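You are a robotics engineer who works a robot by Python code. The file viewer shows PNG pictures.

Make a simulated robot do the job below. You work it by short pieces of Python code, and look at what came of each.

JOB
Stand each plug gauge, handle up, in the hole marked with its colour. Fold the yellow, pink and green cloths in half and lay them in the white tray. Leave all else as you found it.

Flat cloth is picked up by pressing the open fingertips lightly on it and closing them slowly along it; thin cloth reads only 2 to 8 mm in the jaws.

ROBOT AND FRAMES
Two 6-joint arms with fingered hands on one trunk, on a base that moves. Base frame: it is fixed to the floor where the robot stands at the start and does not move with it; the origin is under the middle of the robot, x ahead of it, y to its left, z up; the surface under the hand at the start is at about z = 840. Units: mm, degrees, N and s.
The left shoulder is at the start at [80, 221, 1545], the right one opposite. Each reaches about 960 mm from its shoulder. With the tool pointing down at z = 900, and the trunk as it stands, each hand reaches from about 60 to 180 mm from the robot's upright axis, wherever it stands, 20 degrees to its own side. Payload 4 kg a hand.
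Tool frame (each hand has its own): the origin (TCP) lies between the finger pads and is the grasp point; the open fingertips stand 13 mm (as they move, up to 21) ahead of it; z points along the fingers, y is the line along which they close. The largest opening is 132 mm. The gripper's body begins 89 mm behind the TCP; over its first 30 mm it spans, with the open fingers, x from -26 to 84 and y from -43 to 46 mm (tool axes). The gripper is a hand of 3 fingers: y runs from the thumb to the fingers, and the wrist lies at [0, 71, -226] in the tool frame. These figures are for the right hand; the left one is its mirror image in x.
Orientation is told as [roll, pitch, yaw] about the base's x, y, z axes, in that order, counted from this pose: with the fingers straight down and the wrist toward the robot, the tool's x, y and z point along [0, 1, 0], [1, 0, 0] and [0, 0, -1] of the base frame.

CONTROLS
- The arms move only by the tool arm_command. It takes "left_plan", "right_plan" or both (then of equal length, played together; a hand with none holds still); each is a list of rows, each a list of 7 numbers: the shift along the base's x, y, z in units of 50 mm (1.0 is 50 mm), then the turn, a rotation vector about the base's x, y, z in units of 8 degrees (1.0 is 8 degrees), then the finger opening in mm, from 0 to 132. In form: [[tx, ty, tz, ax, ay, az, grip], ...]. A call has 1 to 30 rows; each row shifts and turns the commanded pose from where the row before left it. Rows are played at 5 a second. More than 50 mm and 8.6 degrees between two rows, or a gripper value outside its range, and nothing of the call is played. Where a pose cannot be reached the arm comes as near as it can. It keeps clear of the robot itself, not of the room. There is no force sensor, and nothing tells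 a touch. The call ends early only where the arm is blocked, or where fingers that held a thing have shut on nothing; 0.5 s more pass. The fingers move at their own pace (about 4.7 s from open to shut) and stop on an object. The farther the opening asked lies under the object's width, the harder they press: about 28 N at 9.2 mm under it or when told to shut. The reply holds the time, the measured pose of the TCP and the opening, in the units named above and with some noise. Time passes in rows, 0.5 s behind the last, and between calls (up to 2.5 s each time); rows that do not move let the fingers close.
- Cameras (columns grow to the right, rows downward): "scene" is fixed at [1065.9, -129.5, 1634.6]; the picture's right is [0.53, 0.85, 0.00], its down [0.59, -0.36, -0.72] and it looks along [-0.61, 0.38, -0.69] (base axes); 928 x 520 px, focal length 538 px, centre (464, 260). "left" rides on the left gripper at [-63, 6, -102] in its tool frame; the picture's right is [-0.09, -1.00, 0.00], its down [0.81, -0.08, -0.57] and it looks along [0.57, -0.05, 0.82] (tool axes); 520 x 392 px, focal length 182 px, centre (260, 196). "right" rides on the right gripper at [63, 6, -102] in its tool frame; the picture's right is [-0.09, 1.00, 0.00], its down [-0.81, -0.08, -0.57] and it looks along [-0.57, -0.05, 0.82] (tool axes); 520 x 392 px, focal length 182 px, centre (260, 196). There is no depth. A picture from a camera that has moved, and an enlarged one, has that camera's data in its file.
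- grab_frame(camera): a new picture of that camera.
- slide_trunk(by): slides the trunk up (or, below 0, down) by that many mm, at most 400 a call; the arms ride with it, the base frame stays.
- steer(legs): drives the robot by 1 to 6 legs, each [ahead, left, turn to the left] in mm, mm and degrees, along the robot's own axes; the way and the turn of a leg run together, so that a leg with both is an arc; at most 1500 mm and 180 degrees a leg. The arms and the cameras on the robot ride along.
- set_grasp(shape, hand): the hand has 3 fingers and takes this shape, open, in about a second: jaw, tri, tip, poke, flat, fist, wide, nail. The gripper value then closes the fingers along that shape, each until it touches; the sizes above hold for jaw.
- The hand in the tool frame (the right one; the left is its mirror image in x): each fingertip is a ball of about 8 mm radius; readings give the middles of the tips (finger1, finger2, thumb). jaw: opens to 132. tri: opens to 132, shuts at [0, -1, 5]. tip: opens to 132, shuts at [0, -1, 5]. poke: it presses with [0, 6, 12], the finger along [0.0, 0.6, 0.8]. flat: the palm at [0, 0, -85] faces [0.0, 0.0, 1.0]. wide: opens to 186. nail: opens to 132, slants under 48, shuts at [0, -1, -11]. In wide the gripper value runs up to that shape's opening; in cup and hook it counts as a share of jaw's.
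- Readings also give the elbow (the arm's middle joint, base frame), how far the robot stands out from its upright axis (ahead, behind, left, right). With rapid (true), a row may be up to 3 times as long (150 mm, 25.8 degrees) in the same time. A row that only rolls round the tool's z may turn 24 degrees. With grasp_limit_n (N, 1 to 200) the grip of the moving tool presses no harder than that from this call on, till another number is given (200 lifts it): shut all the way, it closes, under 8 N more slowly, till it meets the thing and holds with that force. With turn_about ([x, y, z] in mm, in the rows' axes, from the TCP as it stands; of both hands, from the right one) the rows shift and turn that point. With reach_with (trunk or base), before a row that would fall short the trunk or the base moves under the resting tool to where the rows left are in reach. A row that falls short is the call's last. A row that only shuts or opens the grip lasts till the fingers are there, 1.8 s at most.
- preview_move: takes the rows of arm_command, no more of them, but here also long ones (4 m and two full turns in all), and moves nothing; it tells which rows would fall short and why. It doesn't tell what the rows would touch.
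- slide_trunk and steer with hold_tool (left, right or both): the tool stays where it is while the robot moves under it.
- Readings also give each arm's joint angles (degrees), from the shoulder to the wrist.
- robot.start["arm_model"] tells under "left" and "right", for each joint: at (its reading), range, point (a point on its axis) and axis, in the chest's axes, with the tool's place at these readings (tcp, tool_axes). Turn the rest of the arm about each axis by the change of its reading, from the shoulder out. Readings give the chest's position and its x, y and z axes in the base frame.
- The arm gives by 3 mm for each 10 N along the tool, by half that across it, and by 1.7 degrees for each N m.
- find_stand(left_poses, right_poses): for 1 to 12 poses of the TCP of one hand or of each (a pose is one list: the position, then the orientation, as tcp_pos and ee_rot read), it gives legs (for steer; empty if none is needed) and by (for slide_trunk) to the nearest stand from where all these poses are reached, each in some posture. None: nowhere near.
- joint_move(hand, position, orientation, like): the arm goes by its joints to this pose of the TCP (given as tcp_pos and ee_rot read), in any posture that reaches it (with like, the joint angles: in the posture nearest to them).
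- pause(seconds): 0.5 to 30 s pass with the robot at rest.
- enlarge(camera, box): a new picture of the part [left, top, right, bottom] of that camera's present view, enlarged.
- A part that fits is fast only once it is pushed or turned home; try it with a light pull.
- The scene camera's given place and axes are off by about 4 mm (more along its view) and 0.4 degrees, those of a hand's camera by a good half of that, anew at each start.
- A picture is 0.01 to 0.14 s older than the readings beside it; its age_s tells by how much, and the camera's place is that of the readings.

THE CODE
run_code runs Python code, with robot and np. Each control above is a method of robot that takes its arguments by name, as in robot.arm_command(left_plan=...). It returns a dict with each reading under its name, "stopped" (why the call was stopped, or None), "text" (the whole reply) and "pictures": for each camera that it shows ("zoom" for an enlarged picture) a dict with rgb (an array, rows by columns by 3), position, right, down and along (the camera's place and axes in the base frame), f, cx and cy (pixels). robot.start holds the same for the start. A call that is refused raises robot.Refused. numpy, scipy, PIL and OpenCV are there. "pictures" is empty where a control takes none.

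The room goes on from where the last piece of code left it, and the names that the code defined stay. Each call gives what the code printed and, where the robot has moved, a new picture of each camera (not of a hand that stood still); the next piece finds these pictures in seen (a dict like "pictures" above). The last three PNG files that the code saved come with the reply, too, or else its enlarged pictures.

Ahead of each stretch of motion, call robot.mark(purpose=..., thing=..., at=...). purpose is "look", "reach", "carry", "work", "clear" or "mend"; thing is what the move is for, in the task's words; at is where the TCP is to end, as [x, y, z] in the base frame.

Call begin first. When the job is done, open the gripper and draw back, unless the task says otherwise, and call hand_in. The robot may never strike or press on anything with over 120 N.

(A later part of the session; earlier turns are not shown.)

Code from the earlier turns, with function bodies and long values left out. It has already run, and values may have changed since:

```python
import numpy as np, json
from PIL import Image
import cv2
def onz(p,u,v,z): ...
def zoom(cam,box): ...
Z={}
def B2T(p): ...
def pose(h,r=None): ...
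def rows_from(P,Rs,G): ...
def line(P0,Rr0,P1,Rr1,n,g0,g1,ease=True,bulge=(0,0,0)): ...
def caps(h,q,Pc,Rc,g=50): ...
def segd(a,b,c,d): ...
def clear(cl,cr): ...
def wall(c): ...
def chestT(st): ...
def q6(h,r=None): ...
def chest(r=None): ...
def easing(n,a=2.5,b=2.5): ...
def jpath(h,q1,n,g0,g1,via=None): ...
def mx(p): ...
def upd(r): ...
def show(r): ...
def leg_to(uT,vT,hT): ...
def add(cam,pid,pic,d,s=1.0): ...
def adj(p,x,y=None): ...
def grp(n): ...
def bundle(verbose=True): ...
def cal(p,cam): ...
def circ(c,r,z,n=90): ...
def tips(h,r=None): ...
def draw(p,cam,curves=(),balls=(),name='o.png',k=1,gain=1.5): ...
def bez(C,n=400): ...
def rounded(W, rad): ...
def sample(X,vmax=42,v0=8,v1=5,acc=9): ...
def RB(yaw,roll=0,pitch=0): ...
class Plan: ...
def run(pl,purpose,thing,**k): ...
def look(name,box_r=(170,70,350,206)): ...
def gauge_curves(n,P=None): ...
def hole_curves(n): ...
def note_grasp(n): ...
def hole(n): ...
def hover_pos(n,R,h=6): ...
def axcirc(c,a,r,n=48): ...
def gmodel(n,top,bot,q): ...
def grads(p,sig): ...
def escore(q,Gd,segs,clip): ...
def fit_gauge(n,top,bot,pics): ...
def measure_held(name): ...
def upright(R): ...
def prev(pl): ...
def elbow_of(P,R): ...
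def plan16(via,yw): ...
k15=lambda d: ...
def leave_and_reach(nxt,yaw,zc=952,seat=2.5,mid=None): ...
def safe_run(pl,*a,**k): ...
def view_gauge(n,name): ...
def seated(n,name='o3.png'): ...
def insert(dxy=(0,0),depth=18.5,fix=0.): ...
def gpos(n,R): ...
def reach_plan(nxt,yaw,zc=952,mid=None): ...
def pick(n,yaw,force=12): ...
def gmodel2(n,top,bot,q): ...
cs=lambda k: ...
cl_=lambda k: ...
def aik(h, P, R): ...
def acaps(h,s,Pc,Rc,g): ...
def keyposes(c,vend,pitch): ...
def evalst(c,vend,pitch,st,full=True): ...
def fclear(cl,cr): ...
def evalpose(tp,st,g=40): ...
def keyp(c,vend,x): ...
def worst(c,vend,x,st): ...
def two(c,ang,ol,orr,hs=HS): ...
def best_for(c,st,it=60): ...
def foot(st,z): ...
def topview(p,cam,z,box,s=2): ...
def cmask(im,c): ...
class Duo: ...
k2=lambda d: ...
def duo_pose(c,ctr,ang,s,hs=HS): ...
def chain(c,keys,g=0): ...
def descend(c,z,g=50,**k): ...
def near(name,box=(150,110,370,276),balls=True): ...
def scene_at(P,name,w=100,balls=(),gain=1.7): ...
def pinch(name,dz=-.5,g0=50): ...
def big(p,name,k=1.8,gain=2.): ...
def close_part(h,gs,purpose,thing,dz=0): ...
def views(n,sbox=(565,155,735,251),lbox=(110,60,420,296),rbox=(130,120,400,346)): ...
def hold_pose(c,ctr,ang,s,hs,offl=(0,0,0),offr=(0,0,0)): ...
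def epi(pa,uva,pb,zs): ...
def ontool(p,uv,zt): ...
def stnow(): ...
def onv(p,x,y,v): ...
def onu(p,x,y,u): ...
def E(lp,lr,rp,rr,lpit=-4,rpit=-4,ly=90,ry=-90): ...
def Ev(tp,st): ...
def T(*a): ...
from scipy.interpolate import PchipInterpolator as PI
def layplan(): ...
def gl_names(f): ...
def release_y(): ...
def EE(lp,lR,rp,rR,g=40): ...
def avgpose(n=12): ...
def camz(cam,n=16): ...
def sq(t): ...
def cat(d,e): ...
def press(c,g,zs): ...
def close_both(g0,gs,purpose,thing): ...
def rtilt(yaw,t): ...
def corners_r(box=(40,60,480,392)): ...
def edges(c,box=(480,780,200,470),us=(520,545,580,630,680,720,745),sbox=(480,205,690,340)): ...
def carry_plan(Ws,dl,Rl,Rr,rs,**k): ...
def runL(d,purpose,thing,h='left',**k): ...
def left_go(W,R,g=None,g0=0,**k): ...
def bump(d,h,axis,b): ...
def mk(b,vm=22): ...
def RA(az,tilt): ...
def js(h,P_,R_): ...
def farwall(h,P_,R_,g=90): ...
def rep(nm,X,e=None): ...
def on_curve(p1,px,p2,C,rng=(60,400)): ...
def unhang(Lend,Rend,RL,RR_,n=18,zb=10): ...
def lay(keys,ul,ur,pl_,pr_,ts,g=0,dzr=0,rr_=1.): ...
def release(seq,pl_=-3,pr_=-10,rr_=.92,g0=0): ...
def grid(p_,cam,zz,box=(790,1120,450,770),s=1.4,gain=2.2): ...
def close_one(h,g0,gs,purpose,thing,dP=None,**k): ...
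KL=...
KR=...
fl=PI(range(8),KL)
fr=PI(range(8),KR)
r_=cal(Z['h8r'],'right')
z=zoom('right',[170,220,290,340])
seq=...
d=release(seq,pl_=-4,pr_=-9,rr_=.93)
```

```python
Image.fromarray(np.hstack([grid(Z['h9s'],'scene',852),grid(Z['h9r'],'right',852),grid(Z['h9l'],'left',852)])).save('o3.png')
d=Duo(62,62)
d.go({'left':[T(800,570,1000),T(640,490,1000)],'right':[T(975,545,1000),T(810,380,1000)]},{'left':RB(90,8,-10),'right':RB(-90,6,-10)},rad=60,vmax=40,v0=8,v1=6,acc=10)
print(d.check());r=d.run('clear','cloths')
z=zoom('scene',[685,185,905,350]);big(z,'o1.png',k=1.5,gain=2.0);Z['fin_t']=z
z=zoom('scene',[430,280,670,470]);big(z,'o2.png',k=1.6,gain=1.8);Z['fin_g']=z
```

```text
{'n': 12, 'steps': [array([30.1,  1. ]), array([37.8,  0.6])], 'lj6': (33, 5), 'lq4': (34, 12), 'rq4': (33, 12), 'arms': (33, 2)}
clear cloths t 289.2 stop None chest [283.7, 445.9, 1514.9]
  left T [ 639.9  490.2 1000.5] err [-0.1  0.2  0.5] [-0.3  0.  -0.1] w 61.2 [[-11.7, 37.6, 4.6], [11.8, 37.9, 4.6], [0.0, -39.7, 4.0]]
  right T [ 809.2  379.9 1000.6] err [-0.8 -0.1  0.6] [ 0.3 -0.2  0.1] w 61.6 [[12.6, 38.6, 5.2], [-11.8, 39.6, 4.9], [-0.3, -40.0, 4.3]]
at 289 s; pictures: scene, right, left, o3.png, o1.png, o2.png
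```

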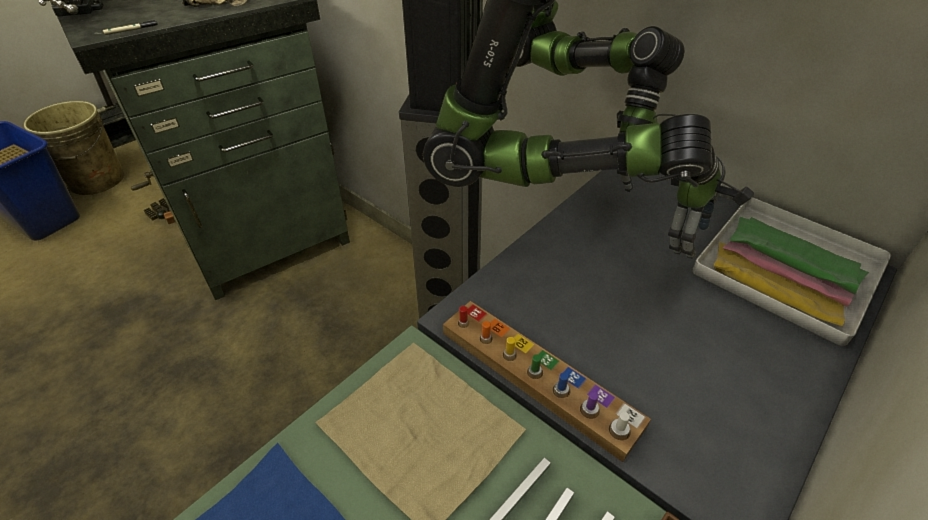

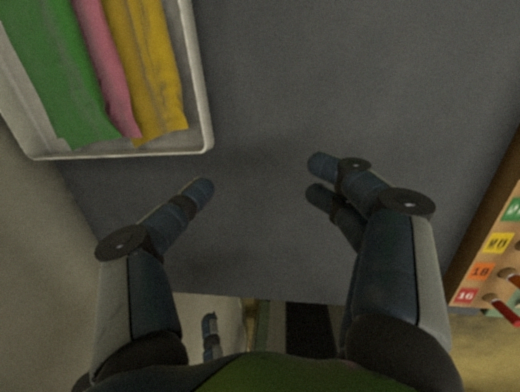

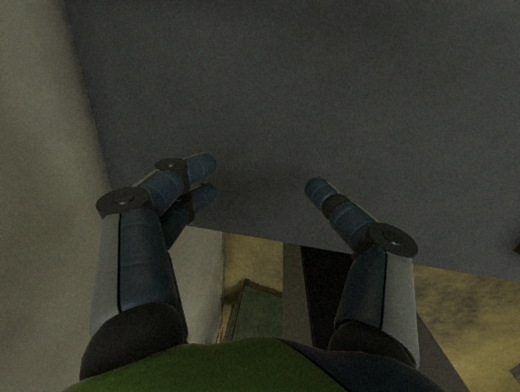

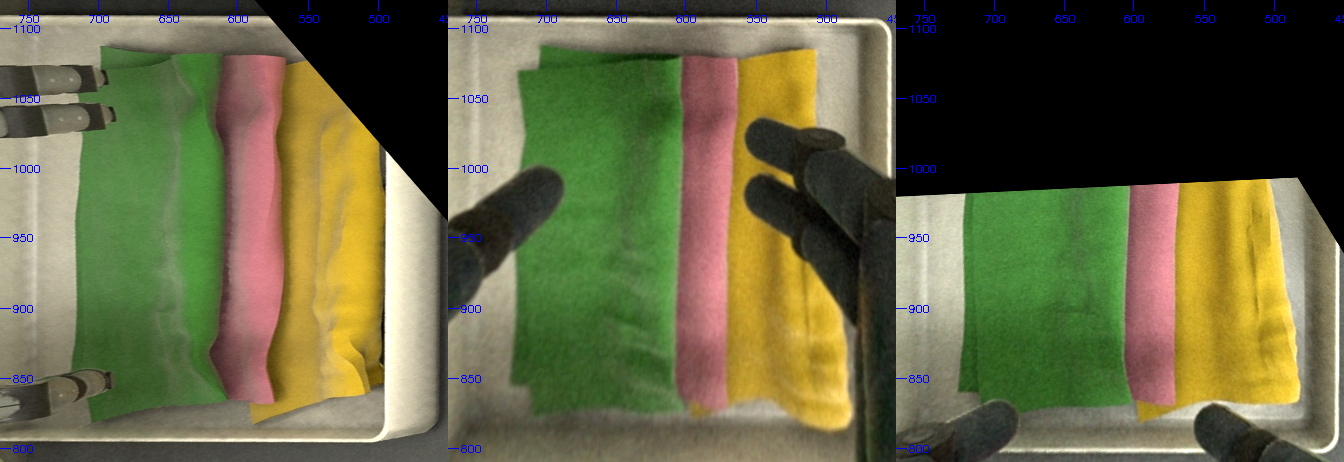

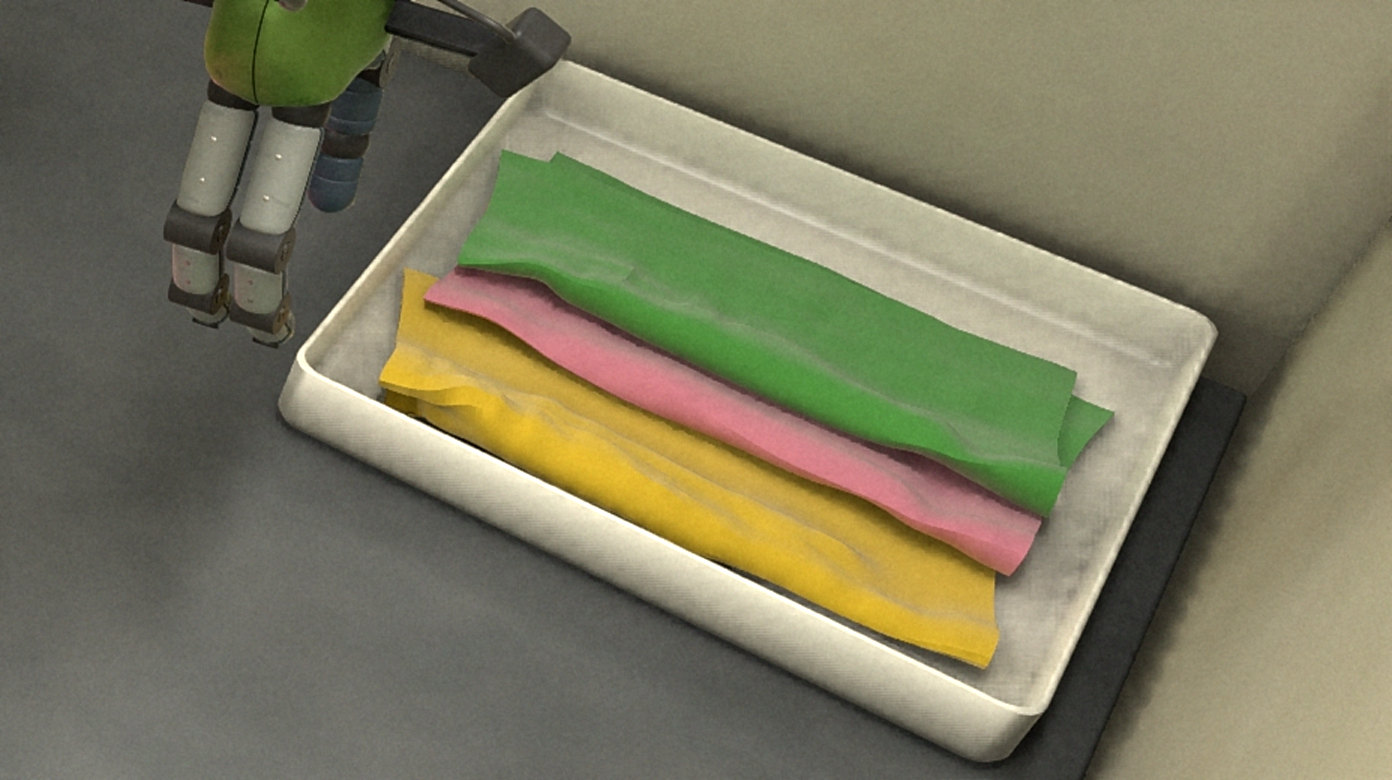

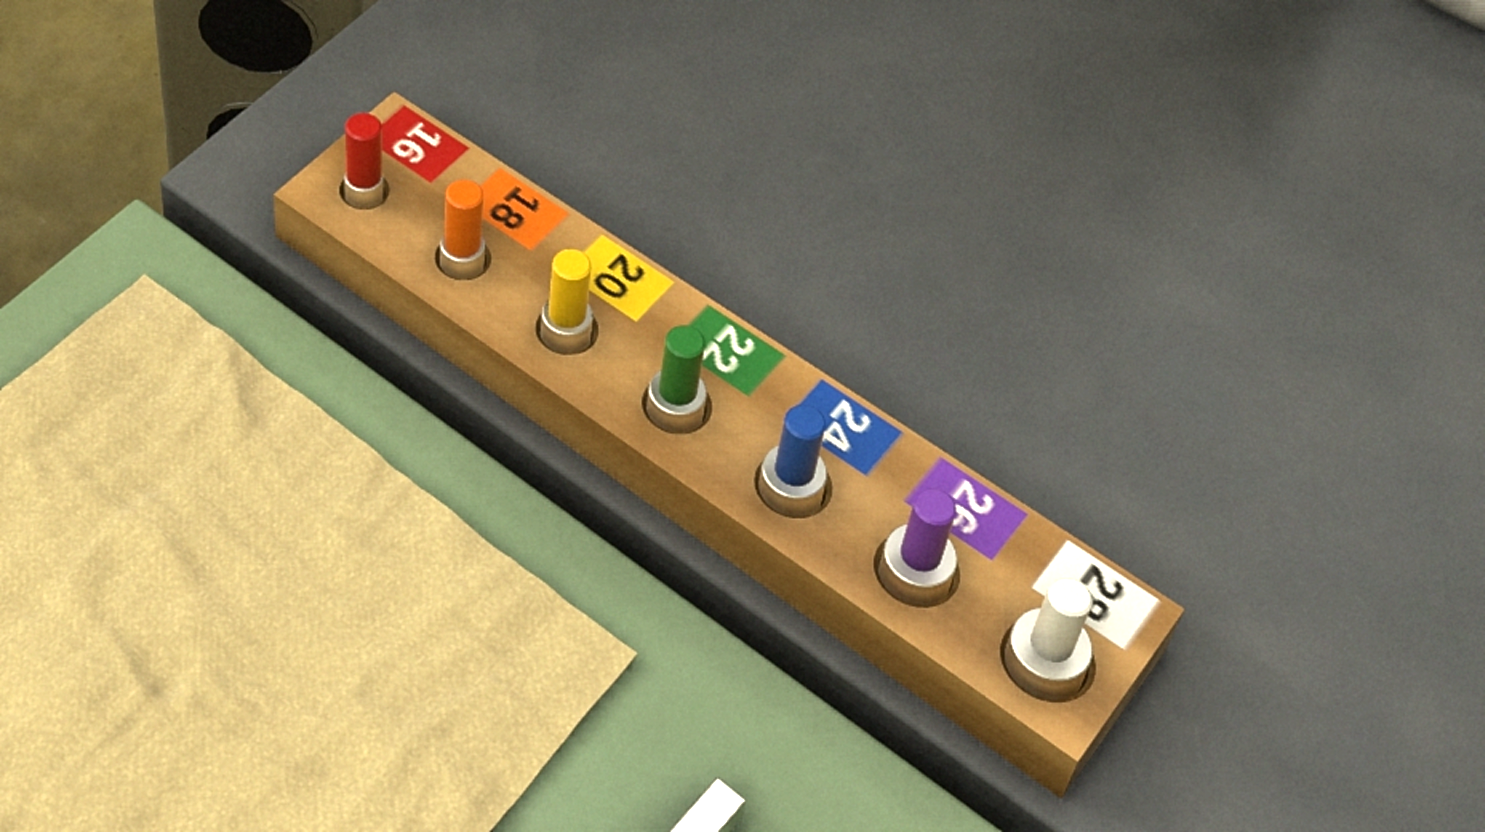

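```python
a=robot.start['pictures']['scene']['rgb'];b=robot.grab_frame(camera='scene')['pictures']['scene']['rgb']
df=np.abs(cv2.GaussianBlur(a,(5,5),0).astype(int)-cv2.GaussianBlur(b,(5,5),0).astype(int)).max(2)
Image.fromarray(np.vstack([np.clip(a*1.7,0,255).astype(np.uint8),np.clip(b*1.7,0,255).astype(np.uint8)])).save('o1.png')
Image.fromarray(np.clip(df*5,0,255).astype(np.uint8)).save('o2.png')
s_=cal(Z['fin_t'],'scene')
for nm,px in [('green near top',(502,150)),('green near bottom',(557,152)),('green far top',(1076,372)),('green far bottom',(1115,411))]: print(nm,B2T(onz(s_,px[0]/1.5,px[1]/1.5,848)).round(1))
```

```text
green near top [817.6 709.8 848. ]
green near bottom [838.4 725.8 848. ]
green far top [1068.6  721.5  848. ]
green far bottom [1087.7  705.7  848. ]
at 289 s; pictures: o1.png, o2.png
```

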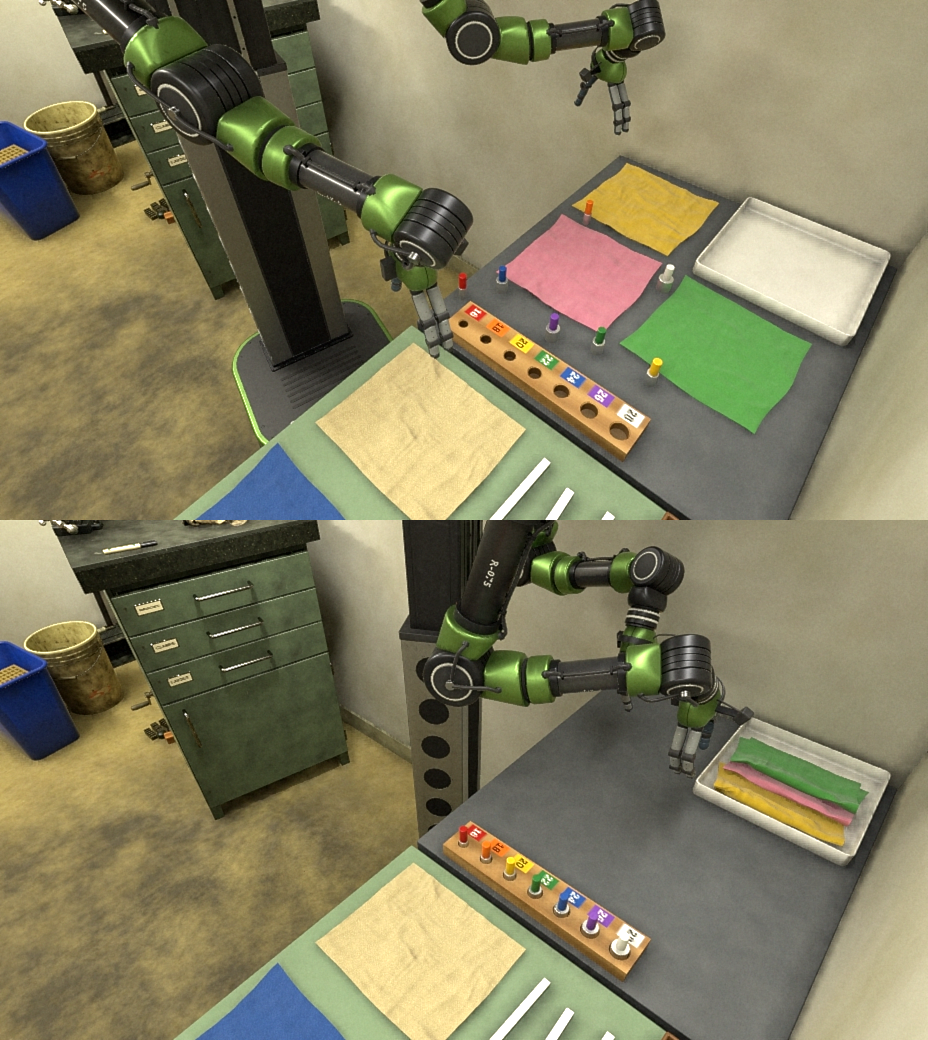

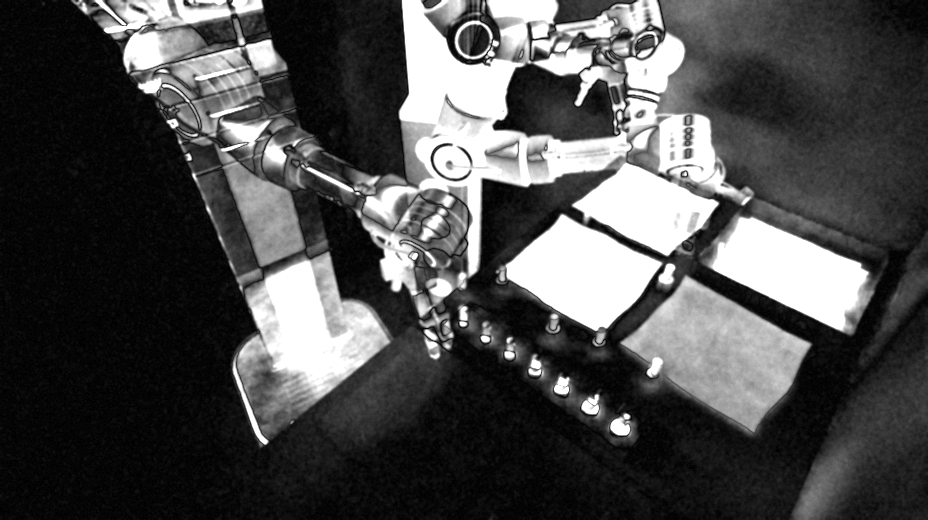

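Request:
hand_in()

```text
Handed in.
```

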